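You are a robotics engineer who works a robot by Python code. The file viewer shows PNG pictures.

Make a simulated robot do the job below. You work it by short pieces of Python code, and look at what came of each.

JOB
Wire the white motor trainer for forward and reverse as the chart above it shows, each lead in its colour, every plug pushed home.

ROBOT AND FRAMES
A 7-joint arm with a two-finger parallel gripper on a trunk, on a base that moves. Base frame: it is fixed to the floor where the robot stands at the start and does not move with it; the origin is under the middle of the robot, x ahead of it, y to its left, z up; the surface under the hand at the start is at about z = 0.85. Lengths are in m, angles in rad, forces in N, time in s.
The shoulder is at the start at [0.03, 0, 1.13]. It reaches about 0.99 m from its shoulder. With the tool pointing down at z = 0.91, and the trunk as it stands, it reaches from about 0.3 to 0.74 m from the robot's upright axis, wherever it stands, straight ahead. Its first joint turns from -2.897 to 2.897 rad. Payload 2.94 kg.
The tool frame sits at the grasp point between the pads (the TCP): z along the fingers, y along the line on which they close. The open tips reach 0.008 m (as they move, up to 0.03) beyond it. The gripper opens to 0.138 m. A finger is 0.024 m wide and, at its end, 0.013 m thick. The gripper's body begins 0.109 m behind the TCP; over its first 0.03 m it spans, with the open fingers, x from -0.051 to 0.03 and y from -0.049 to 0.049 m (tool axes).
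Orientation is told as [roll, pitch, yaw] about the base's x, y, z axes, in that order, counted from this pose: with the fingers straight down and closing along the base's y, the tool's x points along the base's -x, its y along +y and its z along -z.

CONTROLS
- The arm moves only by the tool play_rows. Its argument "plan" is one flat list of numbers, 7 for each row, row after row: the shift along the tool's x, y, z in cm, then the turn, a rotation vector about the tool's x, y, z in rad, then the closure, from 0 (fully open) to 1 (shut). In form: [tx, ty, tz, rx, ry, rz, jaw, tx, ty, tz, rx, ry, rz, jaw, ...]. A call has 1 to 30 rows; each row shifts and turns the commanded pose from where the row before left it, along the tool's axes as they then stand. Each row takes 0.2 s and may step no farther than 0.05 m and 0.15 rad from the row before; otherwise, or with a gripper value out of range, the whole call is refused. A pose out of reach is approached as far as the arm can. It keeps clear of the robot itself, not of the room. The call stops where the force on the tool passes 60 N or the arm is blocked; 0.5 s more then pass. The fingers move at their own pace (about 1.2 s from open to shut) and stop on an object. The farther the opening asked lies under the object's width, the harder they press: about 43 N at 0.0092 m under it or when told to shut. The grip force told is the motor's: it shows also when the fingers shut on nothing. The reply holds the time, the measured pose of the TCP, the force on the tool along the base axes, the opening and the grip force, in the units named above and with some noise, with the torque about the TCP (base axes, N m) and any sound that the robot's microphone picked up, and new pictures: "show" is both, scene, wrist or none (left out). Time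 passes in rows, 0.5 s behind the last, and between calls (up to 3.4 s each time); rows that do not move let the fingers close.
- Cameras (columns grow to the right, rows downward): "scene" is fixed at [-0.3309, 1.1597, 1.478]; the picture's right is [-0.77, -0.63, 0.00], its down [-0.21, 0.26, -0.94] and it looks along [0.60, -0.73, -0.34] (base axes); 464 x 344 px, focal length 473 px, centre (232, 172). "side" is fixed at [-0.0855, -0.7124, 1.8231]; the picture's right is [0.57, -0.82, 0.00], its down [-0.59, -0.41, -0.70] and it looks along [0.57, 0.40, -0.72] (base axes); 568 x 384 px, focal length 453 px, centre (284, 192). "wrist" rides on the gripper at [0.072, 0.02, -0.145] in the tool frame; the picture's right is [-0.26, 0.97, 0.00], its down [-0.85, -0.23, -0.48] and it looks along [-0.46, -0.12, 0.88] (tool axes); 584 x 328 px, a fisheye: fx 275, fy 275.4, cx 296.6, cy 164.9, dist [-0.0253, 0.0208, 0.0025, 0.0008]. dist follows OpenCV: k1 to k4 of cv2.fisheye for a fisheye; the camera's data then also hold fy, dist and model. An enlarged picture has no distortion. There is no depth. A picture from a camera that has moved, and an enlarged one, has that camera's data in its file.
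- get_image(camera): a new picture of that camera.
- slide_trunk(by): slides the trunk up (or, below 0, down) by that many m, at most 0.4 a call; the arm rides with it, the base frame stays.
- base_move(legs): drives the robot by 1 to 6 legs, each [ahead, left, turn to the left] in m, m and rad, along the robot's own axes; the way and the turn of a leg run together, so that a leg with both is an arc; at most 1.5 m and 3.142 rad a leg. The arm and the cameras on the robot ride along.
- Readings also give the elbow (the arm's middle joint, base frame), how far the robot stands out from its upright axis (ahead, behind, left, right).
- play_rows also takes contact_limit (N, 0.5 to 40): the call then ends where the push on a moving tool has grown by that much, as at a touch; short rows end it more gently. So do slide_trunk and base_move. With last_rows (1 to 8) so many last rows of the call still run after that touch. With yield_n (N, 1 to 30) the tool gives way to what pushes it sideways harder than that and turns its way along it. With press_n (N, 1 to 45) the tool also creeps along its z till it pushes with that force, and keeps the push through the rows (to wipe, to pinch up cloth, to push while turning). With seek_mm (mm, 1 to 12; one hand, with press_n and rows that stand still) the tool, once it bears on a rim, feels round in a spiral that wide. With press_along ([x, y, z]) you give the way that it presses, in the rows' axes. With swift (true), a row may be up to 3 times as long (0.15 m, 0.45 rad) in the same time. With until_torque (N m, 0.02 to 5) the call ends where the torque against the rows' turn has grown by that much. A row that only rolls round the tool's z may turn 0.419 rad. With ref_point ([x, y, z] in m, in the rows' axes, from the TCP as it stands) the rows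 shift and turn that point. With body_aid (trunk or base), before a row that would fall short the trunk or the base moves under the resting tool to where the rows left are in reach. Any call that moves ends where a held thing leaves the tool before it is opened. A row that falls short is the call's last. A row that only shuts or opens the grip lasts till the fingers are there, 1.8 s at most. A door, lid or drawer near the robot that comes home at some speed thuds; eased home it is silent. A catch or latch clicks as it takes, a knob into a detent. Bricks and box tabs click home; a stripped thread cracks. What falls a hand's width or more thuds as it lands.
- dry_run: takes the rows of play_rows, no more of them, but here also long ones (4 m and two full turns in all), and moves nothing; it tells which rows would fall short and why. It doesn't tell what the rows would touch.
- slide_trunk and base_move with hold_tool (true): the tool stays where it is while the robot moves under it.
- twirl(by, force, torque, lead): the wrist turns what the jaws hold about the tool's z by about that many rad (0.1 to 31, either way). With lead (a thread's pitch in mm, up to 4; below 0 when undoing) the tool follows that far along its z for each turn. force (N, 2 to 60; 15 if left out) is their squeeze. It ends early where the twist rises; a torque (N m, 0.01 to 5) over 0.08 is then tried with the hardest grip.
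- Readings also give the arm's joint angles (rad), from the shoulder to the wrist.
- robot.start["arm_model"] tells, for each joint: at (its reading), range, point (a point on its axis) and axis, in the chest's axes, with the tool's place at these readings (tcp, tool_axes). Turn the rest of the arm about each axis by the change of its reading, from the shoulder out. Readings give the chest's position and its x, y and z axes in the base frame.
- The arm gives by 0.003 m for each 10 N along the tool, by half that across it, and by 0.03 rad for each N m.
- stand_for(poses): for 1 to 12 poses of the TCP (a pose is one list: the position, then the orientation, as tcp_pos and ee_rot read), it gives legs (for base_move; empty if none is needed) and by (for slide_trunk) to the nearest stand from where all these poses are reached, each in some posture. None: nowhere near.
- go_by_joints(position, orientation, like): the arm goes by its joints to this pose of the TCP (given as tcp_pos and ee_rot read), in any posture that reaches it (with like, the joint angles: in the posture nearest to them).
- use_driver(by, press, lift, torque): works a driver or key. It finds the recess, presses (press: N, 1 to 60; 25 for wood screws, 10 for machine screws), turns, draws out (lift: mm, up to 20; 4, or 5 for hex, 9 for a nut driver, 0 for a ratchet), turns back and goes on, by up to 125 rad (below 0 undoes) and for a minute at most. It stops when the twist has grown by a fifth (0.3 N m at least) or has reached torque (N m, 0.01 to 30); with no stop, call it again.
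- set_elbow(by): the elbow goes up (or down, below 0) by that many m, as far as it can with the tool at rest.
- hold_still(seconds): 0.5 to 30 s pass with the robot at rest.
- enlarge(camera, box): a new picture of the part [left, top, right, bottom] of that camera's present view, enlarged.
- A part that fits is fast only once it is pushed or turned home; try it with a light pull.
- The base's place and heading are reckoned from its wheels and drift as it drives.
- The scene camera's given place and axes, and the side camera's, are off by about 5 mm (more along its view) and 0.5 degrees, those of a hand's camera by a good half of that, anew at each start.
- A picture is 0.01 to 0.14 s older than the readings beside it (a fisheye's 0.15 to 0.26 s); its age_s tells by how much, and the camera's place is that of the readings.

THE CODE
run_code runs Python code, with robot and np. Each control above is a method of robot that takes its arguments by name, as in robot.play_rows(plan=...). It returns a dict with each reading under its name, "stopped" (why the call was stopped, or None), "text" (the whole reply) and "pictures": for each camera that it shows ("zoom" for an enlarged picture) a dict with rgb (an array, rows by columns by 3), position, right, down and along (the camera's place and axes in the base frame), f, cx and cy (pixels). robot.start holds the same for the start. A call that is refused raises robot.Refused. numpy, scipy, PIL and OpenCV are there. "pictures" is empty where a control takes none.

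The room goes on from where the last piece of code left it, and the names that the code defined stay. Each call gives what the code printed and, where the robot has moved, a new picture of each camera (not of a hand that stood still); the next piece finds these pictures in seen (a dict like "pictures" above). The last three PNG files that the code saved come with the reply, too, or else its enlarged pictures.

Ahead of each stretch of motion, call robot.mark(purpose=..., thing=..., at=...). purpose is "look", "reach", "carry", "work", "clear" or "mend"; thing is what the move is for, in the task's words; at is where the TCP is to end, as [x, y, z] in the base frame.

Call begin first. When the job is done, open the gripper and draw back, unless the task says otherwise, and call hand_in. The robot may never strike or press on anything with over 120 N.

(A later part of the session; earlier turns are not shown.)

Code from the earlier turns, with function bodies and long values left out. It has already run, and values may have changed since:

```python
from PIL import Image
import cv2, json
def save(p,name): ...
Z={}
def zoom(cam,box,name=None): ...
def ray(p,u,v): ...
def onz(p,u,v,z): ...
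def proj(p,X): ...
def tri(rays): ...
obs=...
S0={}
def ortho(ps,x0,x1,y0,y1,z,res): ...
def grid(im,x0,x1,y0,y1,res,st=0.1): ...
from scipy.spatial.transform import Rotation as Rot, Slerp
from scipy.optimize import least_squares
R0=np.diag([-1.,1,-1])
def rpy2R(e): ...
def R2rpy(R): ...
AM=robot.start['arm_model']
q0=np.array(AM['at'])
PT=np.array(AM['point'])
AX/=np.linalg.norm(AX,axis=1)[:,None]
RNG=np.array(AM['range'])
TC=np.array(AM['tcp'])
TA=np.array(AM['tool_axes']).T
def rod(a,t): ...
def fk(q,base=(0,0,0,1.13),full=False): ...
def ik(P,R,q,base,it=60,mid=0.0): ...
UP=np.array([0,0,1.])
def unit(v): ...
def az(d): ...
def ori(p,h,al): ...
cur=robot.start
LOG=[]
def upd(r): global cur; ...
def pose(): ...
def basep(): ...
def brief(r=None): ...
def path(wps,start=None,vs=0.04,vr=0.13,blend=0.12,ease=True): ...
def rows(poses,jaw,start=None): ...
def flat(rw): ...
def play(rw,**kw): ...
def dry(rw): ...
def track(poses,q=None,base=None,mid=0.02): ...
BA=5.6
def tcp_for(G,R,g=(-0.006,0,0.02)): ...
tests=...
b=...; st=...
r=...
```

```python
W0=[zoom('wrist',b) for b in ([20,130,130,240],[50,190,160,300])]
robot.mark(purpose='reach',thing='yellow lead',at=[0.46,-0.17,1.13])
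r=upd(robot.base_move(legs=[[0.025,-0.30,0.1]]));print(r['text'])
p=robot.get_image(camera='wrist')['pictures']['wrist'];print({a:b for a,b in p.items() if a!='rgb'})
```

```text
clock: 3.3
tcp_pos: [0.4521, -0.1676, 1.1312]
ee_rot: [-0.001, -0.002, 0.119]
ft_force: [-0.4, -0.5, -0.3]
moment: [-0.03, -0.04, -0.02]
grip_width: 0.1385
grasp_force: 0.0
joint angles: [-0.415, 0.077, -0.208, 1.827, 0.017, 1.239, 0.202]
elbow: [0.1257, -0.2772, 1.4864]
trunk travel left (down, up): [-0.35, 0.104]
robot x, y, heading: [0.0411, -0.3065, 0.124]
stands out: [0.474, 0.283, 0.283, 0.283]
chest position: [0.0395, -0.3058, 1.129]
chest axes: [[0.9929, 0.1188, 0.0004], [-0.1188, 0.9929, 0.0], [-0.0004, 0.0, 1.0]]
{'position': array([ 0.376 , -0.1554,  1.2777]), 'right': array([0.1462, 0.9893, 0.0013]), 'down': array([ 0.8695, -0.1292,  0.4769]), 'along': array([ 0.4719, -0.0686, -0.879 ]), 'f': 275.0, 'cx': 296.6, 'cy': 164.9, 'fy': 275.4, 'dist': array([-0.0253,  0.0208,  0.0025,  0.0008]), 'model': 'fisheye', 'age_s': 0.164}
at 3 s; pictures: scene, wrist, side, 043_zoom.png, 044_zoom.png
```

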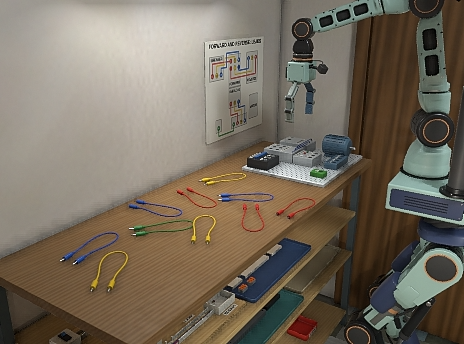

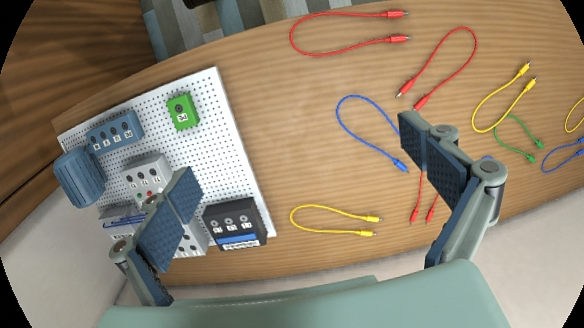

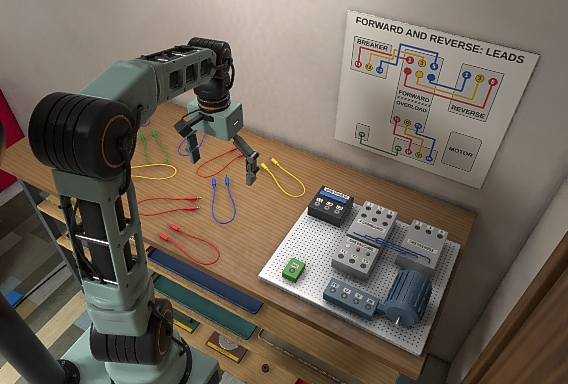

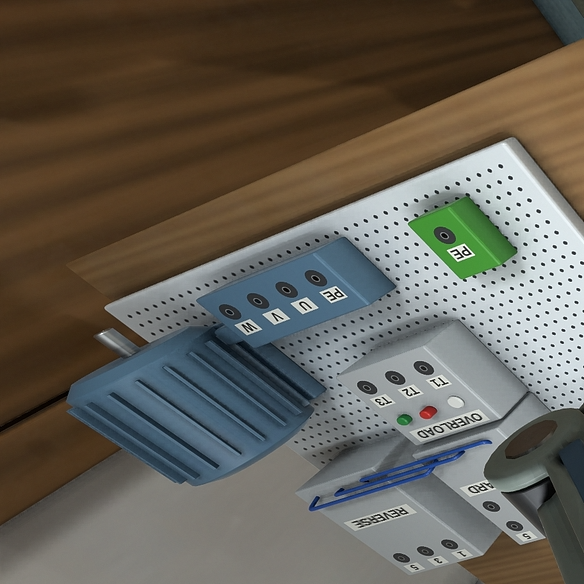

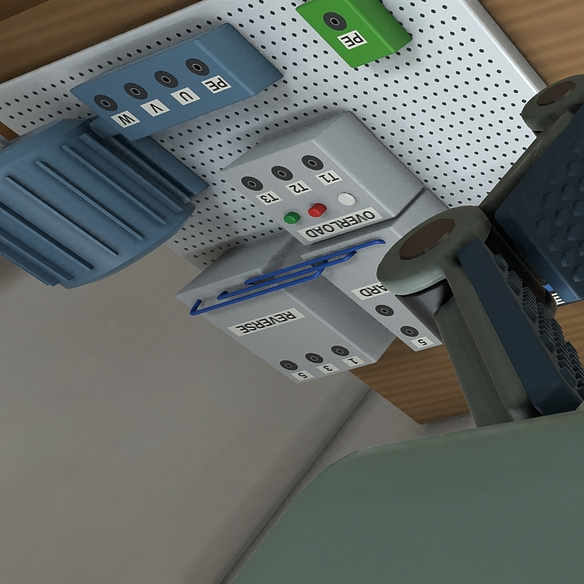

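```python
from scipy import ndimage as ndi
from scipy.optimize import minimize
def basep(): 
    c=cur['chest position'];a=np.array(cur['chest axes']);return (c[0],c[1],np.arctan2(a[0][1],a[0][0]),c[2])
def pic(cam): return robot.get_image(camera=cam)['pictures'][cam]
def zat(cam,X,mag=6,name=None,p=None):
    p=p or pic(cam);h,w=p['rgb'].shape[:2];u,v=proj(p,X)[0]
    hw,hh=(w/mag/2,h/mag/2) if cam!='wrist' else (w/mag/2,w/mag/2)
    u=np.clip(u,hw,w-hw);v=np.clip(v,min(hh,h/2),max(h-hh,h/2))
    return zoom(cam,[u-hw,max(0,v-hh),u+hw,min(h,v+hh)],name)
def samp(g,uv): return ndi.map_coordinates(g,[uv[...,1].ravel()-0.5,uv[...,0].ravel()-0.5],order=1,mode='nearest').reshape(uv.shape[:-1])
TH=np.linspace(0,2*np.pi,48,endpoint=False);CIRC=np.c_[np.cos(TH),np.sin(TH),0*TH]
def ring(p,X,search=0.008,rad=0.0075,mask=None):
    """centre of socket ring near X (on X's level). returns pixel, score, point"""
    g=ndi.gaussian_filter(p['rgb'].astype(float),(0.7,0.7,0))
    def edge(c,r,d=0.0005):
        a=proj(p,c+CIRC*(r+d));b=proj(p,c+CIRC*(r-d))
        return np.sqrt(sum((samp(g[...,k],a)-samp(g[...,k],b))**2 for k in range(3)))
    def sc(c,r,d=0.0005): return np.sqrt(edge(c,r,d)).mean()
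    xs=np.arange(-search,search+1e-6,0.0008);best=max((sc(X+[a,b,0],rad,0.0009),a,b) for a in xs for b in xs)
    res=minimize(lambda v:-sc(X+[v[0]/1e3,v[1]/1e3,0],v[2]/1e3),[best[1]*1e3,best[2]*1e3,rad*1e3],method='Nelder-Mead',options=dict(xatol=0.01,fatol=1e-3,initial_simplex=np.array([best[1]*1e3,best[2]*1e3,rad*1e3])+np.r_[[[0,0,0]],0.4*np.eye(3)]))
    c=X+[res.x[0]/1e3,res.x[1]/1e3,0];e=edge(c,res.x[2]/1e3)
    return proj(p,c)[0],(round(res.x[2],2),round(float(np.percentile(e,20)),1)),c
S1={k:v+[-0.0125,-0.0045,0.007] for k,v in S0.items()}
OB=[]  # (view, socket, pic, uv)
def nopix(p): return {a:b for a,b in p.items() if a!='rgb'}
def inside(p,uv,m=15): h,w=p['rgb'].shape[:2];return m<uv[0]<w-m and m<uv[1]<h-m
pw=pic('wrist')
for grp in (['L1','L2','L3'],['PE'],['PM','U','V','W'],['T1','T2'],['F1','F3']):
    z=zat('wrist',np.mean([S1[k] for k in grp],0),p=pw,name='g'+grp[0])
    for k in grp:
        uv,s,c=ring(z,S1[k],0.01);print('w1',k,uv,s,c);OB.append(('w1',k,nopix(z),uv))
for k in ['PE','PM','U','V','W','T1','T2','T3','R1','R3','R5','F5','G5']:
    z=W0[1];uv,s,c=ring(z,S1[k],0.008);print('w0',k,uv,s,c);OB.append(('w0',k,nopix(z),uv))
```

```text
w1 L1 [411.0579 254.6511] (np.float64(7.49), 116.2) [ 0.6752 -0.2957  0.8986]
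w1 L2 [327.8821 271.4347] (np.float64(7.5), 111.8) [ 0.6784 -0.3258  0.8984]
w1 L3 [245.6831 288.0559] (np.float64(7.49), 106.8) [ 0.6814 -0.356   0.8984]
w1 PE [344.1976 332.0431] (np.float64(7.53), 68.1) [ 0.4608 -0.3567  0.8814]
w1 PM [443.0219 299.4212] (np.float64(7.51), 66.7) [ 0.4659 -0.4704  0.8871]
w1 U [387.1051 314.0483] (np.float64(7.5), 61.0) [ 0.4689 -0.5007  0.8867]
w1 V [332.0587 328.4439] (np.float64(7.52), 57.8) [ 0.4719 -0.5308  0.8867]
w1 W [278.1159 342.8127] (np.float64(7.51), 54.6) [ 0.4749 -0.5607  0.8867]
w1 T1 [376.5311 283.9658] (np.float64(7.54), 137.3) [ 0.5581 -0.44    0.8962]
w1 T2 [307.9719 299.8273] (np.float64(7.52), 126.2) [ 0.561  -0.4699  0.8963]
w1 F1 [373.2367 251.3823] (np.float64(7.54), 142.4) [ 0.7373 -0.4231  0.9036]
w1 F3 [310.3057 263.48  ] (np.float64(7.53), 132.6) [ 0.7407 -0.4536  0.9031]
w0 PE [335.0126  21.4137] (np.float64(7.48), 44.3) [ 0.4622 -0.3604  0.8814]
w0 PM [197.5309  67.1104] (np.float64(7.5), 44.4) [ 0.4669 -0.4744  0.8871]
w0 U [166.3986  79.4224] (np.float64(7.53), 40.6) [ 0.4699 -0.505   0.8867]
w0 V [135.8193  91.2963] (np.float64(7.51), 38.5) [ 0.4726 -0.5352  0.8867]
w0 W [105.9767 102.9895] (np.float64(7.48), 36.4) [ 0.4754 -0.5652  0.8867]
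w0 T1 [312.6066 162.6649] (np.float64(7.49), 86.0) [ 0.559  -0.4449  0.8962]
w0 T2 [282.0947 173.3297] (np.float64(7.47), 83.1) [ 0.5619 -0.4749  0.8963]
w0 T3 [252.1813 183.6903] (np.float64(7.53), 76.2) [ 0.5649 -0.5056  0.896 ]
w0 R1 [340.1439 350.9376] (np.float64(7.53), 53.6) [ 0.7521 -0.5698  0.9028]
w0 R3 [314.2985 358.1748] (np.float64(7.48), 51.5) [ 0.7552 -0.6005  0.9025]
w0 R5 [288.9381 365.2836] (np.float64(7.53), 46.7) [ 0.7582 -0.6311  0.9023]
w0 F5 [409.5084 331.4511] (np.float64(7.53), 64.2) [ 0.7446 -0.491   0.9029]
w0 G5 [384.6553 310.5148] (np.float64(7.49), 66.1) [ 0.7138 -0.4929  0.9034]
at 3 s; pictures: gPM.png, gT1.png, gF1.png
```

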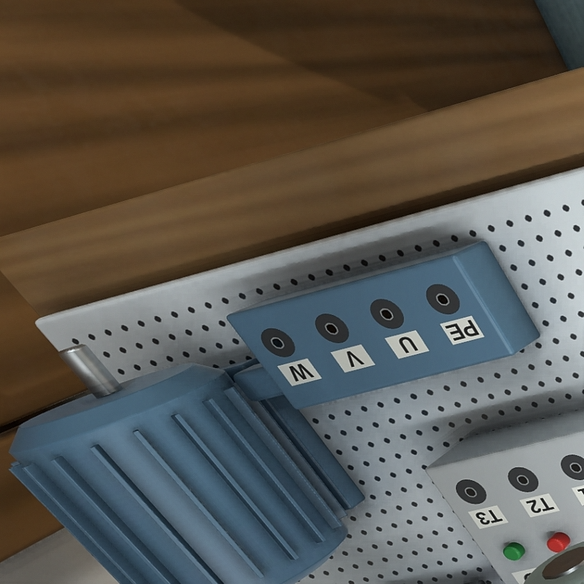

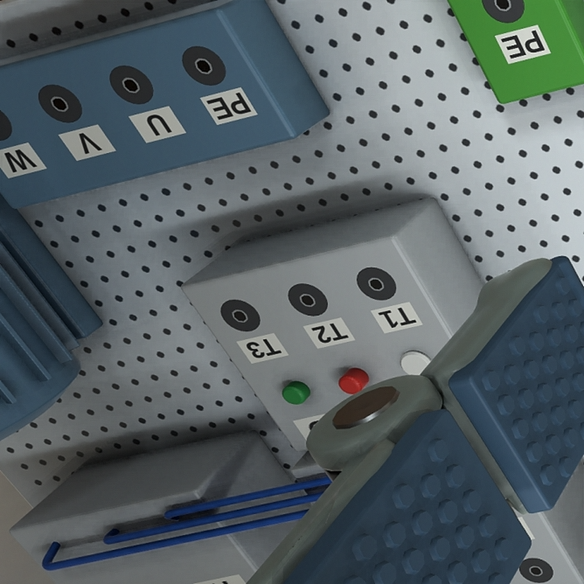

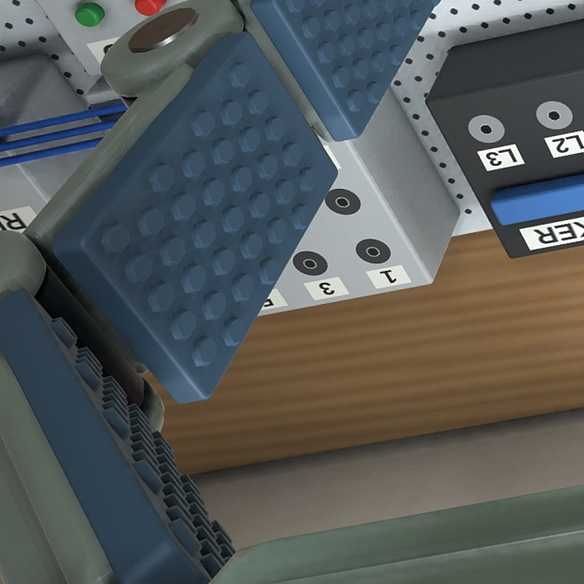

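```python
for cam in ('side','scene'):
    pc=pic(cam)
    for grp in (['L1','L2','L3'],['PE'],['PM','U','V','W'],['T1','T2','T3'],['F1','F3','F5','G1','G3','G5'],['R1','R3','R5']):
        z=zat(cam,np.mean([S0[k] for k in grp],0),p=pc)
        for k in grp:
            n,u,v=obs[k][0 if cam=='side' else 1]
            X=onz(Z[n],u,v,S1[k][2])
            uv,s,c=ring(z,X,0.0016);OB.append((cam,k,nopix(z),uv))
            if abs(s[0]-7.5)>0.3: print(cam,k,uv,s,c)
# block model: (block, column, row)
BL={'L1':('L',0,0),'L2':('L',1,0),'L3':('L',2,0),'F1':('F',0,0),'F3':('F',1,0),'F5':('F',2,0),'G1':('F',0,1),'G3':('F',1,1),'G5':('F',2,1),'R1':('R',0,0),'R3':('R',1,0),'R5':('R',2,0),'T1':('T',0,0),'T2':('T',1,0),'T3':('T',2,0),'PE':('E',0,0),'PM':('M',0,0),'U':('M',1,0),'V':('M',2,0),'W':('M',3,0)}
blocks=['L','F','R','T','E','M'];first=dict(zip(blocks,['L1','F1','R1','T1','PE','PM']))
def model(x):
    a=x[0];ex=np.array([np.cos(a),np.sin(a),0]);ey=np.array([-np.sin(a),np.cos(a),0])
    return {k:x[3+3*blocks.index(b):6+3*blocks.index(b)]-ey*x[1]*c-ex*x[2]*r for k,(b,c,r) in BL.items()}
def adj(p,d):
    R=Rot.from_rotvec(d[3:6]).as_matrix();q=dict(p);q['position']=p['position']+d[:3]
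    for k in('right','down','along'):q[k]=R@p[k]
    return q
views=['w1','w0','side','scene']
def resid(x):
    S=model(x);o=[]
    for v,k,p,uv in OB:
        i=views.index(v);o+=list((proj(adj(p,x[21+6*i:27+6*i]),S[k])[0]-uv)/0.3)
    for i,v in enumerate(views):
        d=x[21+6*i:27+6*i];sg={'w1':(0.002,0.004),'w0':(0.005,0.008)}.get(v,(0.008,0.009));o+=list(d[:3]/sg[0])+list(d[3:]/sg[1])
    return np.array(o)
x0=np.r_[0.098,0.03,0.03,np.concatenate([S1[first[b]] for b in blocks]),np.zeros(24)]
sol=least_squares(resid,x0,loss='soft_l1',x_scale=0.001);x=sol.x;print(x[:3],np.degrees(x[0]),np.std(resid(x)));print(x[21:].reshape(4,6))
SM=model(x);ex=az(np.degrees(x[0]));ey=np.cross(UP,ex)
for b in blocks: d=SM[first[b]]-SM['F1'];print(b,SM[first[b]],np.round([d@ex,d@ey,d[2]],4))
```

```text
[0.0953 0.0301 0.03  ] 5.459532205123859 0.20842188014676583
[[ 0.0008 -0.0004  0.0001  0.      0.0017 -0.0028]
 [-0.0026  0.0028  0.0014  0.0014  0.0011  0.0021]
 [-0.001   0.0024 -0.002  -0.0001 -0.0059  0.0027]
 [-0.0071 -0.0026 -0.0032 -0.0027 -0.0005 -0.0048]]
L [ 0.6737 -0.2963  0.8999] [-0.0481  0.1313 -0.0059]
F [ 0.734  -0.4225  0.9058] [0. 0. 0.]
R [ 0.7472 -0.5601  0.9058] [ 0.     -0.1382 -0.    ]
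T [ 0.5566 -0.4395  0.8978] [-0.1782 -0.0001 -0.008 ]
E [ 0.4602 -0.3571  0.8818] [-0.2663  0.0911 -0.024 ]
M [ 0.465  -0.4704  0.8878] [-0.2724 -0.0222 -0.018 ]
at 3 s; pictures: 065_zoom.png, 066_zoom.png, 067_zoom.png
```

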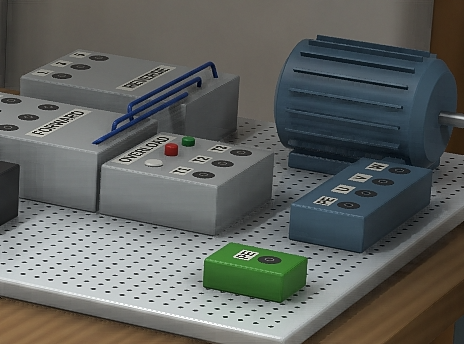

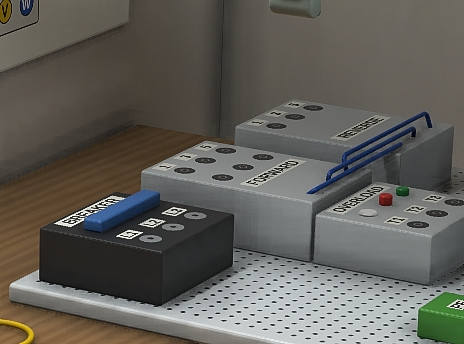

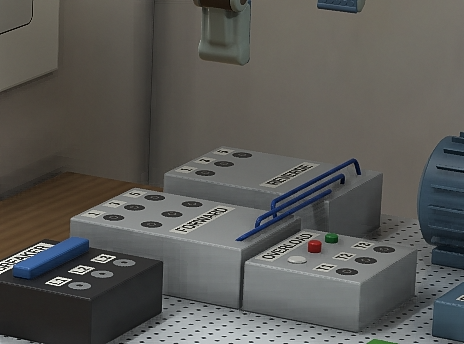

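```python
OFF={'L':(-0.048,0.131,-0.006),'F':(0,0,0),'R':(0,-0.138,0),'T':(-0.178,0,-0.008),'E':(-0.266,0.091,-0.024),'M':(-0.272,-0.022,-0.018)}
F1=SM['F1'].copy();BA=np.degrees(x[0])
SM={k:F1+ex*(OFF[b][0]-0.03*r)+ey*(OFF[b][1]-0.03*c)+UP*OFF[b][2] for k,(b,c,r) in BL.items()}
def bd(a,b,z): return np.array([F1[0],F1[1],0])+ex*a+ey*b+UP*z   # board coords
def tobd(P): d=np.array(P)-F1;return np.array([d@ex,d@ey,P[2]])
CADJ={}
for v in views:
    f=lambda d:np.r_[np.concatenate([(proj(adj(p,d),SM[k])[0]-uv)/0.3 for vv,k,p,uv in OB if vv==v]),d[:3]/0.008,d[3:]/0.009]
    s=least_squares(f,np.zeros(6),loss='soft_l1',x_scale=0.001);CADJ[v]=s.x;print(v,s.x,np.std(s.fun))
_zoom=zoom
def fix(cam,p): return adj(p,CADJ[cam]) if cam in('side','scene') else p
def pic(cam): return fix(cam,robot.get_image(camera=cam)['pictures'][cam])
def zoom(cam,box,name=None):
    p=fix(cam,robot.enlarge(camera=cam,box=[float(b) for b in box])['pictures']['zoom'])
    if name: save(p,name+'.png'); Z[name]=p
    return p
X=np.array([0.765,-0.065,0.857])
zat('side',X,name='a');zat('scene',X,name='b');zat('wrist',X,name='c');
```

```text
w1 [ 0.0011 -0.001  -0.0006  0.0005  0.001  -0.0027] 0.27343796990813
w0 [-0.0023  0.0019  0.0009  0.0017  0.0007  0.0022] 0.15898741814368522
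side [-0.0005  0.0042 -0.0041 -0.001  -0.0067  0.002 ] 0.23279883588602676
scene [-0.0059 -0.0053 -0.0044 -0.0027 -0.0007 -0.0046] 0.24344250334172626
at 3 s; pictures: a.png, b.png, c.png
```

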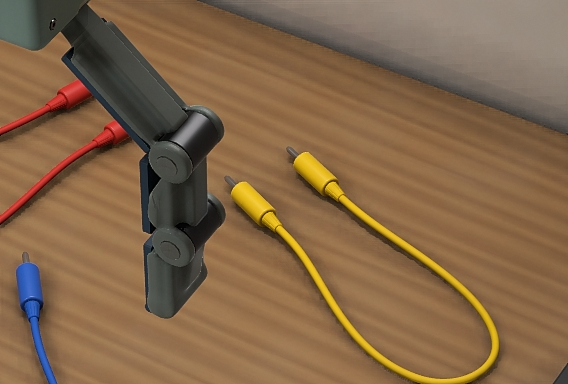

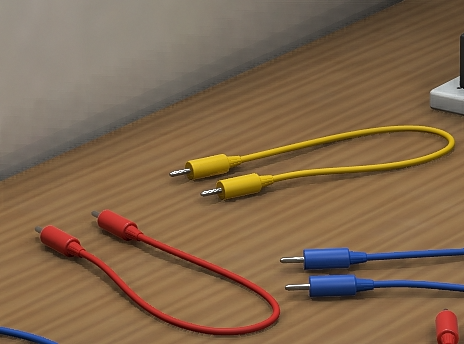

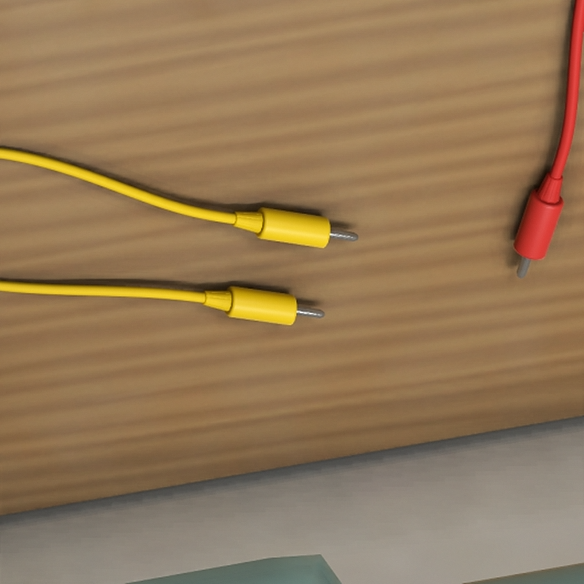

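```python
from scipy.spatial import ConvexHull
DIM=dict(rb=0.006,lb=0.026,rp=0.002,lp=0.014,r1=0.0042,r2=0.0026,lr=0.010,ch=0.0006)
def cscore(rgb,col):
    R,G,B=[rgb[...,i].astype(float) for i in range(3)];s=R+G+B+20
    return {'y':(np.minimum(R,G)-B)/s/0.24,'r':(R-np.maximum(G,B))/s/0.27,'b':(B-np.maximum(R,G))/s/0.17,'g':(G-np.maximum(R,B))/s/0.13}[col]
def frame(p):
    a=np.cross(p,[0.3,0.5,0.81]);a/=np.linalg.norm(a);return a,np.cross(p,a)
def profile(D):
    c=D['ch']
    pin=[(0,D['rp'])]+[(D['lp']-D['rp']+D['rp']*np.sin(t),D['rp']*np.cos(t)) for t in np.radians([0,25,50,70,89])]
    return {'body':[(0,D['rb']-c),(-c,D['rb']),(-D['lb']+c,D['rb']),(-D['lb'],D['rb']-c)],'rel':[(-D['lb'],D['r1']),(-D['lb']-D['lr'],D['r2'])],'pin':pin}
NT=40;T40=np.linspace(0,2*np.pi,NT,endpoint=False)
def verts(O,p,D=None):
    D=D or DIM;a,b=frame(p);c=np.outer(np.cos(T40),a)+np.outer(np.sin(T40),b)
    return {k:np.concatenate([O+p*s+c*r for s,r in v]) for k,v in profile(D).items()}
def sil(pc,O,p,D=None,step=3):
    V=verts(O,p,D);H={};out=[]
    for k,v in V.items():
        uv=proj(pc,v);H[k]=(uv,ConvexHull(uv).vertices)
    for k,(uv,h) in H.items():
        acc=0
        for i,j in zip(h,np.roll(h,-1)):
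            d=uv[j]-uv[i];L=np.linalg.norm(d)
            if L<1e-6: continue
            n=np.array([d[1],-d[0]])/L
            while acc<L:
                t=acc/L;x=uv[i]+d*t;acc+=step
                if any(cv2.pointPolygonTest(H[o][0][H[o][1]].astype(np.float32),(float(x[0]),float(x[1])),True)>-1.5 for o in H if o!=k): continue
                if k=='rel' and i>=NT and j>=NT: continue
                out.append((k,i,j,t,x,n))
            acc-=L
    return out
def edges(pc,S,col,w):
    if '_g' not in pc: pc['_g']=ndi.gaussian_filter(pc['rgb'].astype(float),(0.6,0.6,0))
    g=pc['_g'];ts=np.arange(-w-3,w+3.01,0.5);X=np.array([s[4] for s in S]);N=np.array([s[5] for s in S])
    uv=X[:,None]+N[:,None]*ts[None,:,None];pr=np.stack([samp(g[...,k],uv) for k in range(3)],-1)
    cs=cscore(pr,col);gr=np.linalg.norm(np.gradient(pr,axis=1),axis=-1);out=[];h,wd=g.shape[:2]
    for m,s in enumerate(S):
        if not(3<s[4][0]<wd-3 and 3<s[4][1]<h-3): continue
        e=gr[m].copy();e[:6]=0;e[-6:]=0
        if s[0]=='pin':
            e*=np.exp(-0.5*(ts/(0.7*w))**2)*(np.roll(cs[m],5)<0.9)*(np.roll(cs[m],-5)<0.9)
        else: e*=(np.roll(cs[m],5)>1)*(np.roll(cs[m],-5)<1)
        i=e.argmax()
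        if e[i]<2.0: continue
        q=gr[m][i-2:i+3]**2;t=(ts[i-2:i+3]*q).sum()/q.sum()
        out.append((s,s[4]+s[5]*t))
    return out
def fitplug(pcs,O,p,col,ws=(14,8,4,3),zfix=None,prior=(0.004,0.1),dims=(),pinw=0.5,extra=None,verbose=True):
    O=np.array(O,float);p=unit(p);O0,p0=O.copy(),p.copy();D=dict(DIM)
    for w in ws:
        E=[(pc,edges(pc,sil(pc,O,p,D),col,w)) for pc in pcs];a,b=frame(p)
        def un(x):
            D2=dict(D)
            for n,k in enumerate(dims): D2[k]=D[k]+x[5+n]*1e-3
            return O+x[:3]*1e-3,unit(p+(a*x[3]+b*x[4])*0.05),D2
        def f(x):
            O2,p2,D2=un(x);V=verts(O2,p2,D2);o=[]
            for pc,ee in E:
                U={k:proj(pc,v) for k,v in V.items()}
                o+=[(pinw if s[0]=='pin' else 0.5 if s[0]=='rel' else 1)*((U[s[0]][s[1]]*(1-s[3])+U[s[0]][s[2]]*s[3]-e)@s[5]) for s,e in ee]
            o+=list((O2-O0)/prior[0]*0.5)+list((p2-p0)/prior[1]*0.5)
            if zfix is not None: o+=[(O2[2]-zfix)/2e-4]*6+[p2[2]/0.01]*6
            if extra: o+=list(extra(O2,p2))
            return np.array(o)
        s=least_squares(f,np.zeros(5+len(dims)),loss='cauchy',f_scale=max(0.6,w/6),max_nfev=25);O,p,D=un(s.x)
    if verbose: print('plug',O,p,'n',[len(e) for _,e in E],'med',np.median(np.abs(s.fun)).round(2),{k:round(D[k]*1e3,2) for k in dims})
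    return O,p
def overlay(pc,plugs=(),pts=(),name=None,crop=None):
    im=pc['rgb'].copy()
    for O,p in plugs:
        for s in sil(pc,O,p,step=4):
            u,v=int(s[4][0]),int(s[4][1])
            if 0<=u<im.shape[1] and 0<=v<im.shape[0]: im[v,u]=(255,0,255)
    for X in pts:
        u,v=proj(pc,X)[0];cv2.drawMarker(im,(int(u),int(v)),(0,255,255),0,9,1)
    if name: Image.fromarray(im).save(name+'.png')
    return im
Z['c']=adj(Z['c'],CADJ['w1'])
tip=tri([ray(Z['a'],226,177),ray(Z['b'],200,193),ray(Z['c'],358,237)]);back=tri([ray(Z['a'],279,228),ray(Z['b'],274,178.5),ray(Z['c'],236,219)]);print(tip,back,np.linalg.norm(tip[0]-back[0]))
p=unit(tip[0]-back[0]);O,p=fitplug([Z['a'],Z['b'],Z['c']],tip[0]-p*0.014,p,'y',ws=(5,3,2),dims=('rb','lb','lp','r1','r2'))
for n in 'abc': overlay(Z[n],[(O,p)],name=n)
```

```text
(array([ 0.7596, -0.0303,  0.854 ]), [0.0004250561736215062, 0.000784775578311125, 0.0005381908128312112]) (array([ 0.7422, -0.0775,  0.8547]), [0.0006549862539972196, 0.0005746295020769948, 0.0007564640231722595]) 0.050278015924455195
plug [ 0.7551 -0.0429  0.8537] [ 0.3316  0.9434 -0.0006] n [52, 48, 85] med 0.17 {'rb': np.float64(5.89), 'lb': np.float64(26.07), 'lp': np.float64(13.19), 'r1': np.float64(3.94), 'r2': np.float64(2.64)}
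at 3 s; pictures: a.png, b.png, c.png
```

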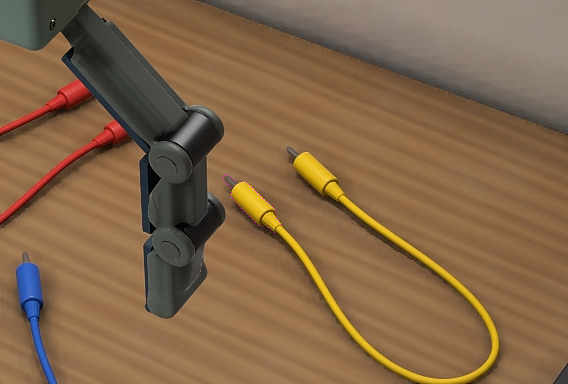

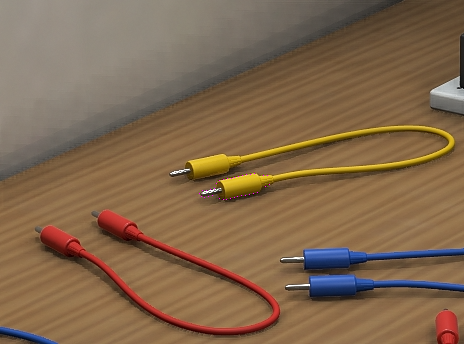

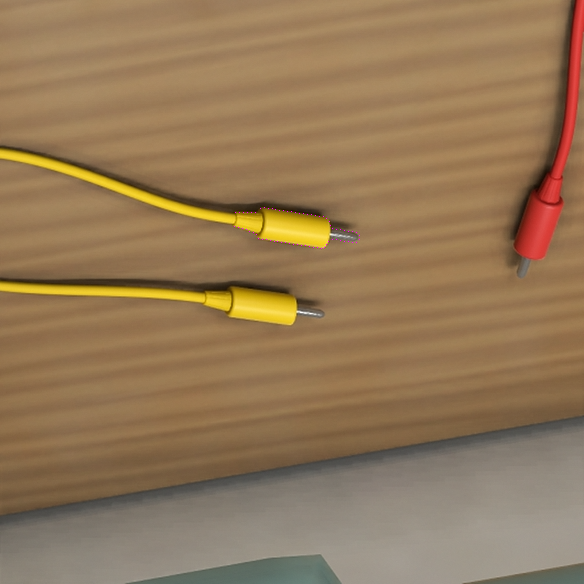

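```python
YA=(O,p);ZP=0.8537
zoom('scene',[270,160,464,344],'a');zoom('side',[0,220,300,384],'b');
```

```text
at 3 s; pictures: a.png, b.png
```

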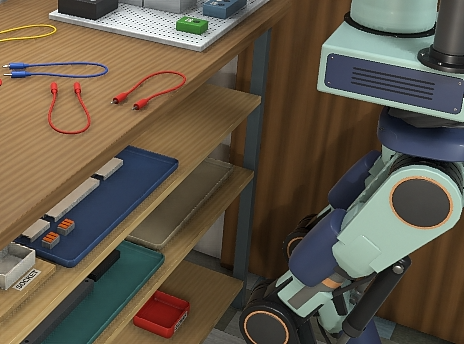

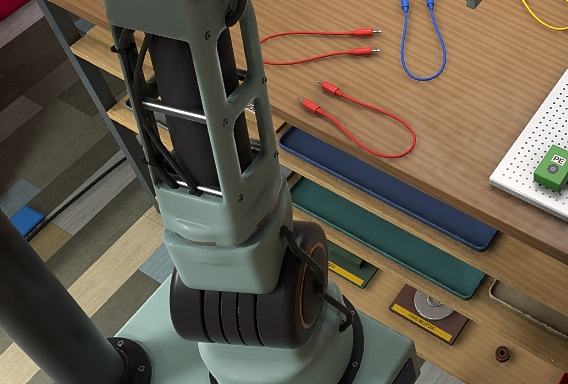

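```python
AL=45
def grasp_pose(O,p,al=AL,s0=-0.021,hc=-0.0048,ztip=0.028,h=UP):
    R=ori(p,h,al);hh=unit(h-(h@p)*p);corner=O+p*s0+hh*hc
    return corner-R@np.array([-0.012,0,ztip]),R
Pg,Rg=grasp_pose(*YA);Ppre=Pg+UP*0.045-YA[1]*0.015
ps=path([(Ppre,Rg)]);Q,E=track(ps);print(len(ps),Q[-1],E.max())
jw=np.minimum(1,np.arange(1,len(ps)+1)/(len(ps)-4))*0.8
rw=rows(ps,jw);dry(rw)
robot.mark(purpose='reach',thing='yellow lead, first plug',at=list(map(float,Pg)))
r=play(rw);print(r['text']);print(Ppre,R2rpy(Rg))
```

```text
18 [ 0.0272  0.9576 -0.0621  1.2955  1.0974  0.8827  1.2354] 1.920906548074087e-08
every row is in reach
clock: 7.4
tcp_pos: [0.7358, -0.0879, 0.9225]
ee_rot: [-0.002, 0.79, -1.91]
ft_force: [0.4, -0.4, -0.5]
moment: [0.0, -0.02, 0.0]
grip_width: 0.0276
grasp_force: 0.1
joint angles: [-0.054, 0.956, -0.199, 1.318, 1.22, 0.944, 1.185]
elbow: [0.3782, -0.2551, 1.3094]
joints allow a turn about the tool's z of: [1.745, -5.411]
trunk travel left (down, up): [-0.35, 0.104]
robot x, y, heading: [0.0412, -0.3066, 0.124]
stands out: [0.753, 0.283, 0.283, 0.283]
chest position: [0.0399, -0.3059, 1.1291]
chest axes: [[0.9929, 0.1187, 0.0001], [-0.1187, 0.9929, 0.0], [0.0, 0.0, 1.0]]
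[ 0.7394 -0.0876  0.9222] [ 0.      0.7848 -1.9088]
at 7 s; pictures: scene, wrist, side
```

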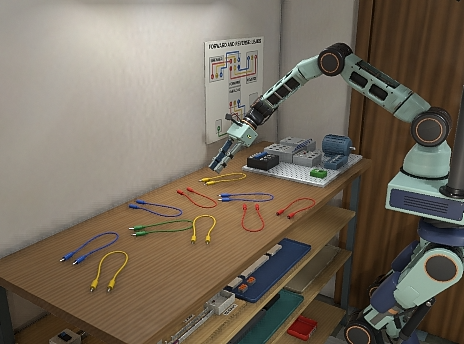

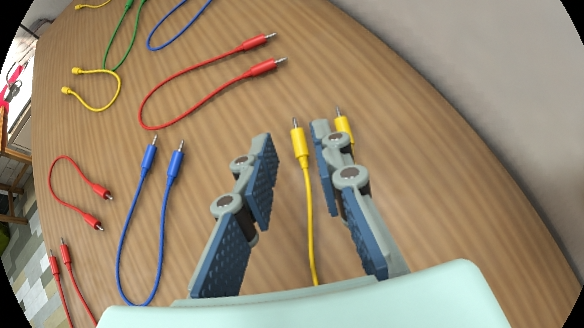

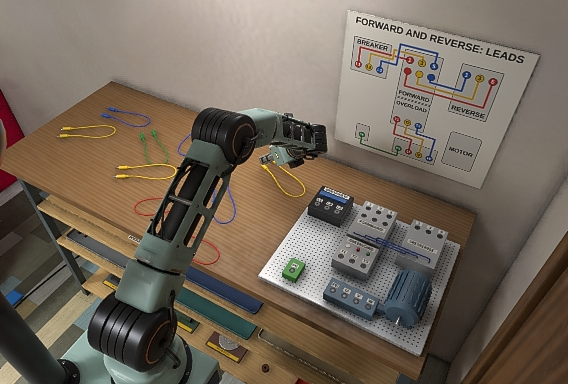

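```python
pw=pic('wrist');P,R=pose()
print('cam in tool',R.T@(pw['position']-P),R.T@pw['right'],R.T@pw['down'],R.T@pw['along'])
s=robot.start;Rs=rpy2R(s['ee_rot']);p0=s['pictures']['wrist'];print('cam in tool',Rs.T@(p0['position']-s['tcp_pos']),Rs.T@p0['right'],Rs.T@p0['down'],Rs.T@p0['along'])
za=zoom('wrist',[245,100,355,210],'a');zb=zat('scene',P-UP*0.03,name='b')
O1,p1=fitplug([za],*YA,'y',ws=(30,14,8,4,3),zfix=ZP,dims=('rb','lb','lp','r1','r2','rp'))
O2,p2=fitplug([za],O1,p1,'y',ws=(4,3),prior=(0.02,0.2))
overlay(za,[(O1,p1)],[P+R@[a,b,0.028] for a in(-0.012,0.012) for b in (-0.0138,0.0138)],name='a');overlay(zb,[],[P+R@[a,b,0.028] for a in(-0.012,0.012) for b in (-0.0138,0.0138)],name='b');
```

```text
cam in tool [ 0.0755  0.0184 -0.145 ] [-0.2623  0.965  -0.0003] [-0.8483 -0.2307 -0.4766] [-0.46   -0.1247  0.8791]
cam in tool [ 0.0732  0.023  -0.1444] [-0.263   0.9648  0.0016] [-0.8494 -0.2308 -0.4746] [-0.4574 -0.1261  0.8802]
plug [ 0.753  -0.0422  0.8537] [0.3438 0.939  0.    ] n [30] med 0.11 {'rb': np.float64(5.64), 'lb': np.float64(3.57), 'lp': np.float64(13.54), 'r1': np.float64(1.58), 'r2': np.float64(2.6), 'rp': np.float64(6.1)}
plug [ 0.7533 -0.0436  0.8588] [0.2976 0.9547 0.0045] n [40] med 0.57 {}
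at 7 s; pictures: a.png, b.png
```

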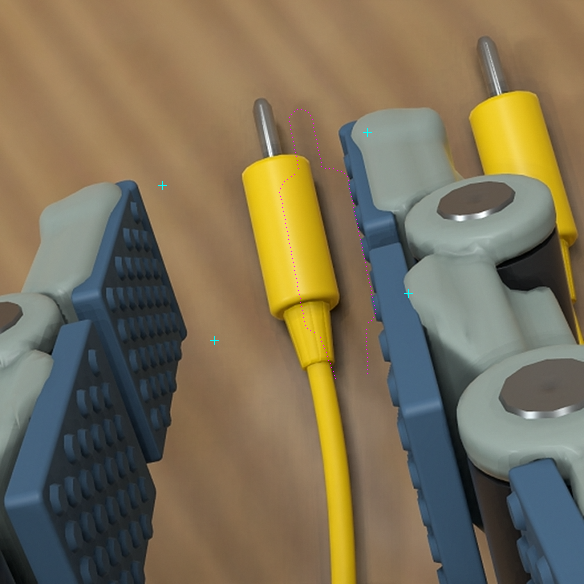

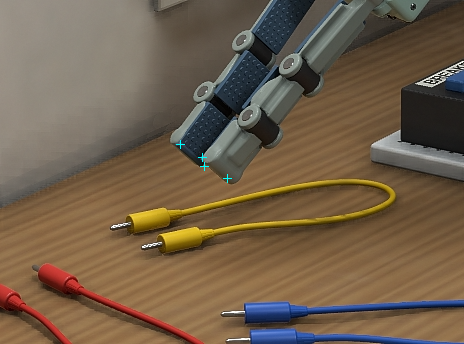

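```python
def base_of(r): c=r['chest position'];a=np.array(r['chest axes']);return (c[0],c[1],np.arctan2(a[0][1],a[0][0]),c[2])
w1=[p for v,k,p,uv in OB if v=='w1'][0]
for r,pc in ((robot.start,p0),(LOG[0],w1),(LOG[1],pw)):
    Pf,Rf=fk(np.array(r['joint angles']),base_of(r));print('fk-read',Pf-r['tcp_pos'],Rot.from_matrix(Rf@rpy2R(r['ee_rot']).T).as_rotvec(),'cam in fk',Rf.T@(pc['position']-Pf),Rf.T@pc['right'],Rf.T@pc['along'])
r=robot.dry_run(plan=[0,0,0,0,0,0,0.8]);print({k:v for k,v in r.items() if k!='pictures'})
print(seen['wrist']['position'],pw['position'])
```

```text
fk-read [-0.0005  0.0007  0.0003] [-0.0007  0.0026  0.0005] cam in fk [ 0.073   0.0223 -0.1439] [-0.2635  0.9647  0.0002] [-0.4596 -0.1257  0.8791]
fk-read [-0.0022 -0.0011  0.0006] [0.001  0.0019 0.0003] cam in fk [ 0.0717  0.022  -0.1459] [-0.2629  0.9649 -0.001 ] [-0.4602 -0.1245  0.8791]
fk-read [ 0.     -0.0001  0.0005] [-0.0001  0.0009 -0.0017] cam in fk [ 0.0752  0.0184 -0.1446] [-0.2606  0.9655  0.0005] [-0.4598 -0.1245  0.8792]
{'stopped': None, 'text': 'every row is in reach', 'every row is in reach': ''}
[ 0.7369 -0.1411  1.0782] [ 0.7369 -0.1411  1.0782]
at 7 s; pictures: scene, wrist, side
```

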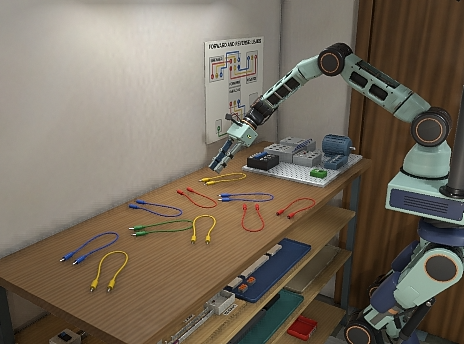

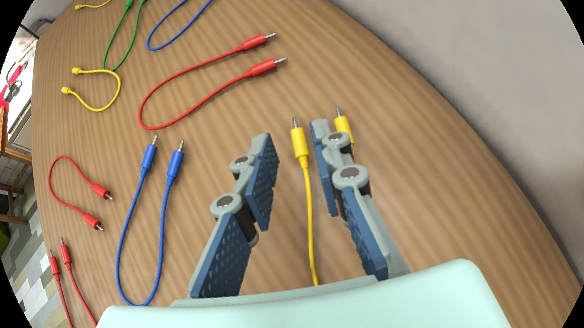

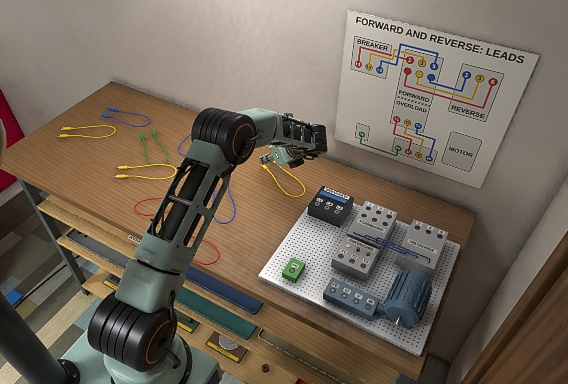

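```python
def coarse(pc,O,p,col,rng=0.008,st=0.001):
    """shift O sideways to the view so that the body's outline covers the plug colour best"""
    cs=(cscore(pc['rgb'],col)>1).astype(np.float32);V=verts(O,p);m=np.zeros(cs.shape,np.uint8)
    for k in('body','rel'): cv2.fillConvexPoly(m,cv2.convexHull(proj(pc,V[k]).astype(np.int32)),1)
    d=(O-pc['position'])@pc['along'];px=pc['f']/d;k=max(3,int(0.002*px))
    t=m.astype(np.float32)-0.7*(cv2.dilate(m,np.ones((2*k+1,2*k+1),np.uint8))-m);n=int(rng*px)
    sc=cv2.matchTemplate(cv2.copyMakeBorder(cs,n,n,n,n,cv2.BORDER_CONSTANT),t,cv2.TM_CCORR);j,i=np.unravel_index(sc.argmax(),sc.shape)
    u,v=proj(pc,O)[0];o,dd=ray(pc,u+i-n,v+j-n);return o+dd*np.linalg.norm(O-o)
O1=coarse(za,*YA,'y')
O1,p1=fitplug([za],O1,YA[1],'y',ws=(8,4,3),zfix=ZP)
O1,p1=fitplug([za],O1,p1,'y',ws=(8,4,3),zfix=ZP,dims=('rb','lb','lp','r1','r2','rp'))
O2,p2=fitplug([za],O1,p1,'y',ws=(4,3),prior=(0.02,0.2))
overlay(za,[(O1,p1)],name='a')
zb=zat('scene',P+R@[0,0,0.02],mag=14,name='b');zc=zat('side',P+R@[0,0,0.02],mag=12,name='c')
```

```text
Traceback (most recent call last):
  File "code20", line 10, in <module>
    O1=coarse(za,*YA,'y')
  File "code20", line 8, in coarse
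    sc=cv2.matchTemplate(cv2.copyMakeBorder(cs,n,n,n,n,cv2.BORDER_CONSTANT),t,cv2.TM_CCORR);j,i=np.unravel_index(sc.argmax(),sc.shape)
cv2.error: OpenCV(4.12.0) /io/opencv/modules/imgproc/src/templmatch.cpp:1168: error: (-215:Assertion failed) (depth == CV_8U || depth == CV_32F) && type == _templ.type() && _img.dims() <= 2 in function 'matchTemplate'
at 7 s; pictures: none, as the robot has not moved
```

```python
def coarse(pc,O,p,col,rng=0.008):
    cs=(cscore(pc['rgb'],col)>1).astype(np.float32);V=verts(O,p);m=np.zeros(cs.shape,np.uint8)
    for k in('body','rel'): cv2.fillConvexPoly(m,cv2.convexHull(proj(pc,V[k]).astype(np.int32)),1)
    d=(O-pc['position'])@pc['along'];px=pc['f']/d;k=max(3,int(0.002*px))
    t=(m-0.7*(cv2.dilate(m,np.ones((2*k+1,2*k+1),np.uint8))-m)).astype(np.float32);n=int(rng*px)
    sc=cv2.matchTemplate(cv2.copyMakeBorder(cs,n,n,n,n,cv2.BORDER_CONSTANT),t,cv2.TM_CCORR);j,i=np.unravel_index(sc.argmax(),sc.shape)
    u,v=proj(pc,O)[0];o,dd=ray(pc,u+i-n,v+j-n);return o+dd*np.linalg.norm(O-o)
O1=coarse(za,*YA,'y')
O1,p1=fitplug([za],O1,YA[1],'y',ws=(8,4,3),zfix=ZP)
O1,p1=fitplug([za],O1,p1,'y',ws=(8,4,3),zfix=ZP,dims=('rb','lb','lp','r1','r2','rp'))
O2,p2=fitplug([za],O1,p1,'y',ws=(4,3),prior=(0.02,0.2))
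overlay(za,[(O1,p1)],name='a')
zb=zat('scene',P+R@[0,0,0.02],mag=14,name='b');zc=zat('side',P+R@[0,0,0.02],mag=12,name='c')
```

```text
plug [ 0.7487 -0.0363  0.8537] [ 0.3206  0.9472 -0.0001] n [196] med 0.19 {}
plug [ 0.7488 -0.0363  0.8537] [0.3205 0.9473 0.0003] n [198] med 0.05 {'rb': np.float64(5.98), 'lb': np.float64(26.4), 'lp': np.float64(13.71), 'r1': np.float64(3.98), 'r2': np.float64(2.72), 'rp': np.float64(1.72)}
plug [ 0.7488 -0.0362  0.8534] [ 0.3198  0.9474 -0.0079] n [195] med 0.22 {}
at 7 s; pictures: a.png, b.png, c.png
```

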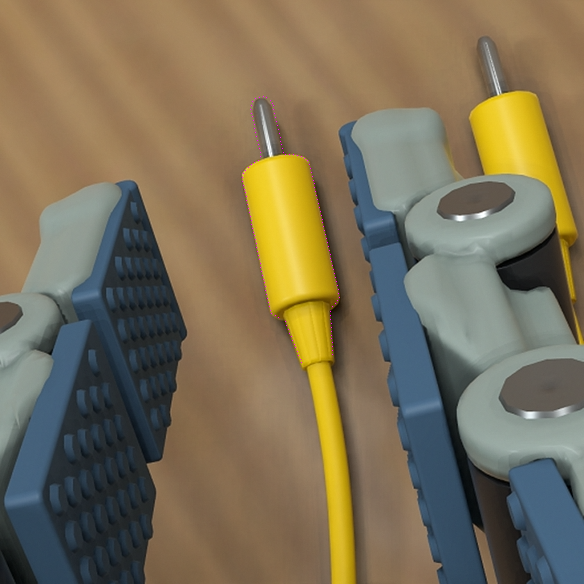

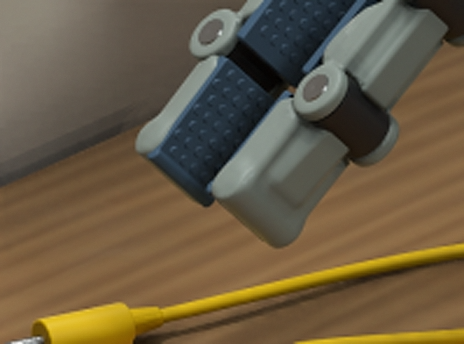

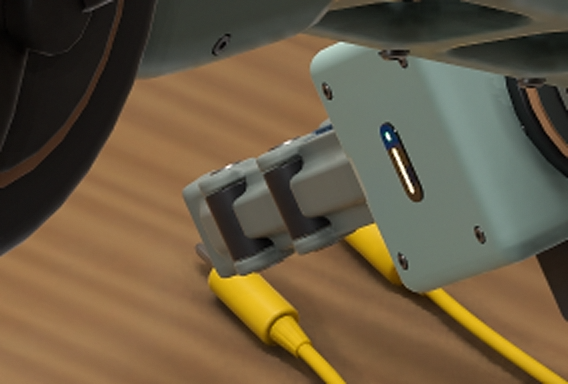

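```python
DIM.update(lb=0.0263,lp=0.0138,rp=0.0019,r1=0.004,r2=0.0027)
def camR(p):
    M=np.c_[p['right'],p['down'],p['along']];u,s,vt=np.linalg.svd(M);return u@vt
RC=np.c_[[-0.2628,0.9649,0],[-0.8483,-0.2310,-0.4765],[-0.4598,-0.1252,0.8792]];u_,s_,vt=np.linalg.svd(RC);RC=u_@vt
TCAM=np.array([0.072,0.02,-0.145])
def toolof(p):
    R=camR(p)@RC.T;return p['position']-R@TCAM,R
Pt,Rt=toolof(za);print(Pt,P,Rot.from_matrix(Rt@R.T).as_rotvec())
sh=O2-YA[0];zb2=dict(zb);zb2['position']=zb['position']+sh
for a,b in (((345,125),(158,152)),((133,182),(212,186))):
    X,e=tri([ray(za,*a),ray(zb2,*b)]);print(Rt.T@(X-Pt),e)
# from the wrist picture alone: pad 24 mm wide, gap 27.6 mm
def f(x):
    c=x[:3];pts=[c+[0.012,0.0138,0],c+[0.012,-0.0138,0],c+[-0.012,-0.0138,0]]
    return (proj(za,np.array([Pt+Rt@q for q in pts]))-[(341,127),(135,181),(187,336)]).ravel()
s=least_squares(f,[0,0,0.028],x_scale=0.001);print(s.x,s.fun)
for uv in ((158,152),(208,206),(212,186)):
    o,d=ray(zb2,*uv);o=Rt.T@(o-Pt);d=Rt.T@d
    for y in (s.x[1]+0.0138*(1 if uv[1]!=186 else -1),): print(uv,o+d*(y-o[1])/d[1])
zoom('wrist',[245,125,295,175],'a');zoom('wrist',[300,110,350,160],'b');
```

```text
[ 0.7352 -0.0851  0.925 ] [ 0.7358 -0.0879  0.9225] [-0.0004 -0.0004  0.0002]
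[0.0092 0.0125 0.0302] [0.00033684386986368637, 0.00033684386986395227]
[ 0.0087 -0.0167  0.0309] [0.00026319343656325386, 0.00026319343656325804]
[-0.0015 -0.0017  0.0271] [-0.8093  0.1254 -0.285  -0.8741  1.1764  0.791 ]
(158, 152) [0.009  0.0121 0.0301]
(208, 206) [-0.014   0.0121  0.0321]
(212, 186) [ 0.0076 -0.0155  0.0306]
at 7 s; pictures: a.png, b.png
```

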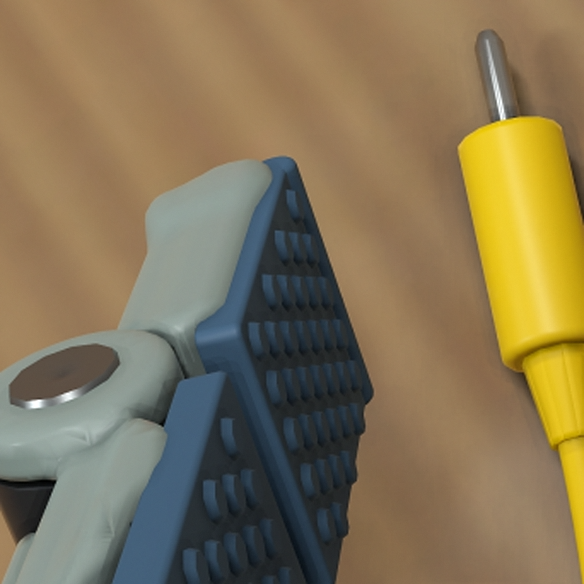

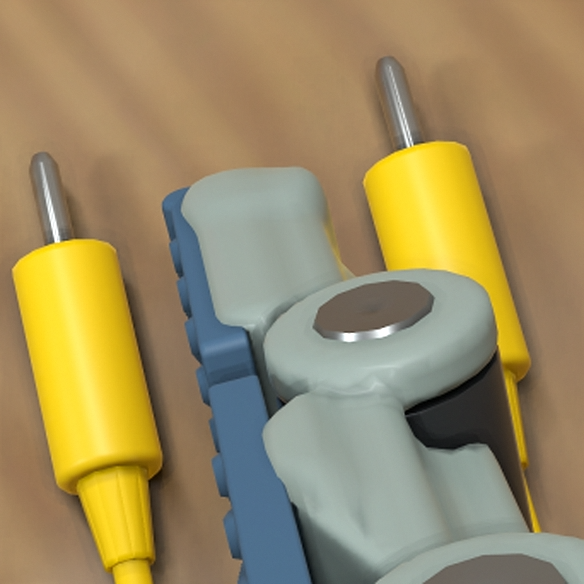

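```python
DW=np.array([0.003,0.0019,-0.001,0,0,0]);ZTIP=0.0295
def fixw(p):
    Pt,Rt=toolof(p);q=adj(p,np.r_[Rt@DW[:3],Rt@DW[3:]]);q['tool']=(Pt,Rt);q['raw']=nopix(p);return q
def fix(cam,p): return adj(p,CADJ[cam]) if cam in('side','scene') else fixw(p)
def pose(): return pic('wrist')['tool']
za=zoom('wrist',[245,100,355,210])
O1,p1=fitplug([za],O2+Rt@DW[:3],p2,'y',ws=(4,3),prior=(0.02,0.2))
p1[2]=0;p1=unit(p1)
Pg,Rg=grasp_pose(O1,p1,ztip=ZTIP);print(Pg,pose()[0])
rw=rows(path([(Pg+UP*0.003,Rg)],vs=0.025),0.8);print(rw)
play(rw);brief()
za=zoom('wrist',[245,100,355,210],'a');O3,p3=fitplug([za],coarse(za,O1,p1,'y',0.004),p1,'y',ws=(6,4,3),prior=(0.02,0.2));print(pose()[0]-Pg)
zat('scene',O1,mag=10,name='b');
```

```text
plug [ 0.751  -0.0356  0.8564] [0.3212 0.947  0.0062] n [197] med 0.1 {}
[ 0.7403 -0.0672  0.881 ] [ 0.7352 -0.0851  0.925 ]
[[-0.4009 -0.0275  1.052   0.0017 -0.0011 -0.002   0.8   ]
 [-0.7994 -0.053   2.105   0.0034 -0.0022 -0.0041  0.8   ]
 [-0.3973 -0.0245  1.0535  0.0017 -0.0011 -0.002   0.8   ]]
t 8.4 tcp [ 0.7423 -0.0696  0.8814] rot [-0.002  0.787 -1.903] F [0.5, -0.6, 0.2] w 0.0276 gf 0.0 
 q [-0.063, 1.051, -0.171, 1.257, 1.239, 0.902, 1.162] stop None
plug [ 0.753  -0.0374  0.8548] [0.3233 0.9463 0.0016] n [241] med 0.13 {}
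[ 0.0026 -0.0012  0.0026]
at 8 s; pictures: scene, wrist, side, a.png, b.png
```

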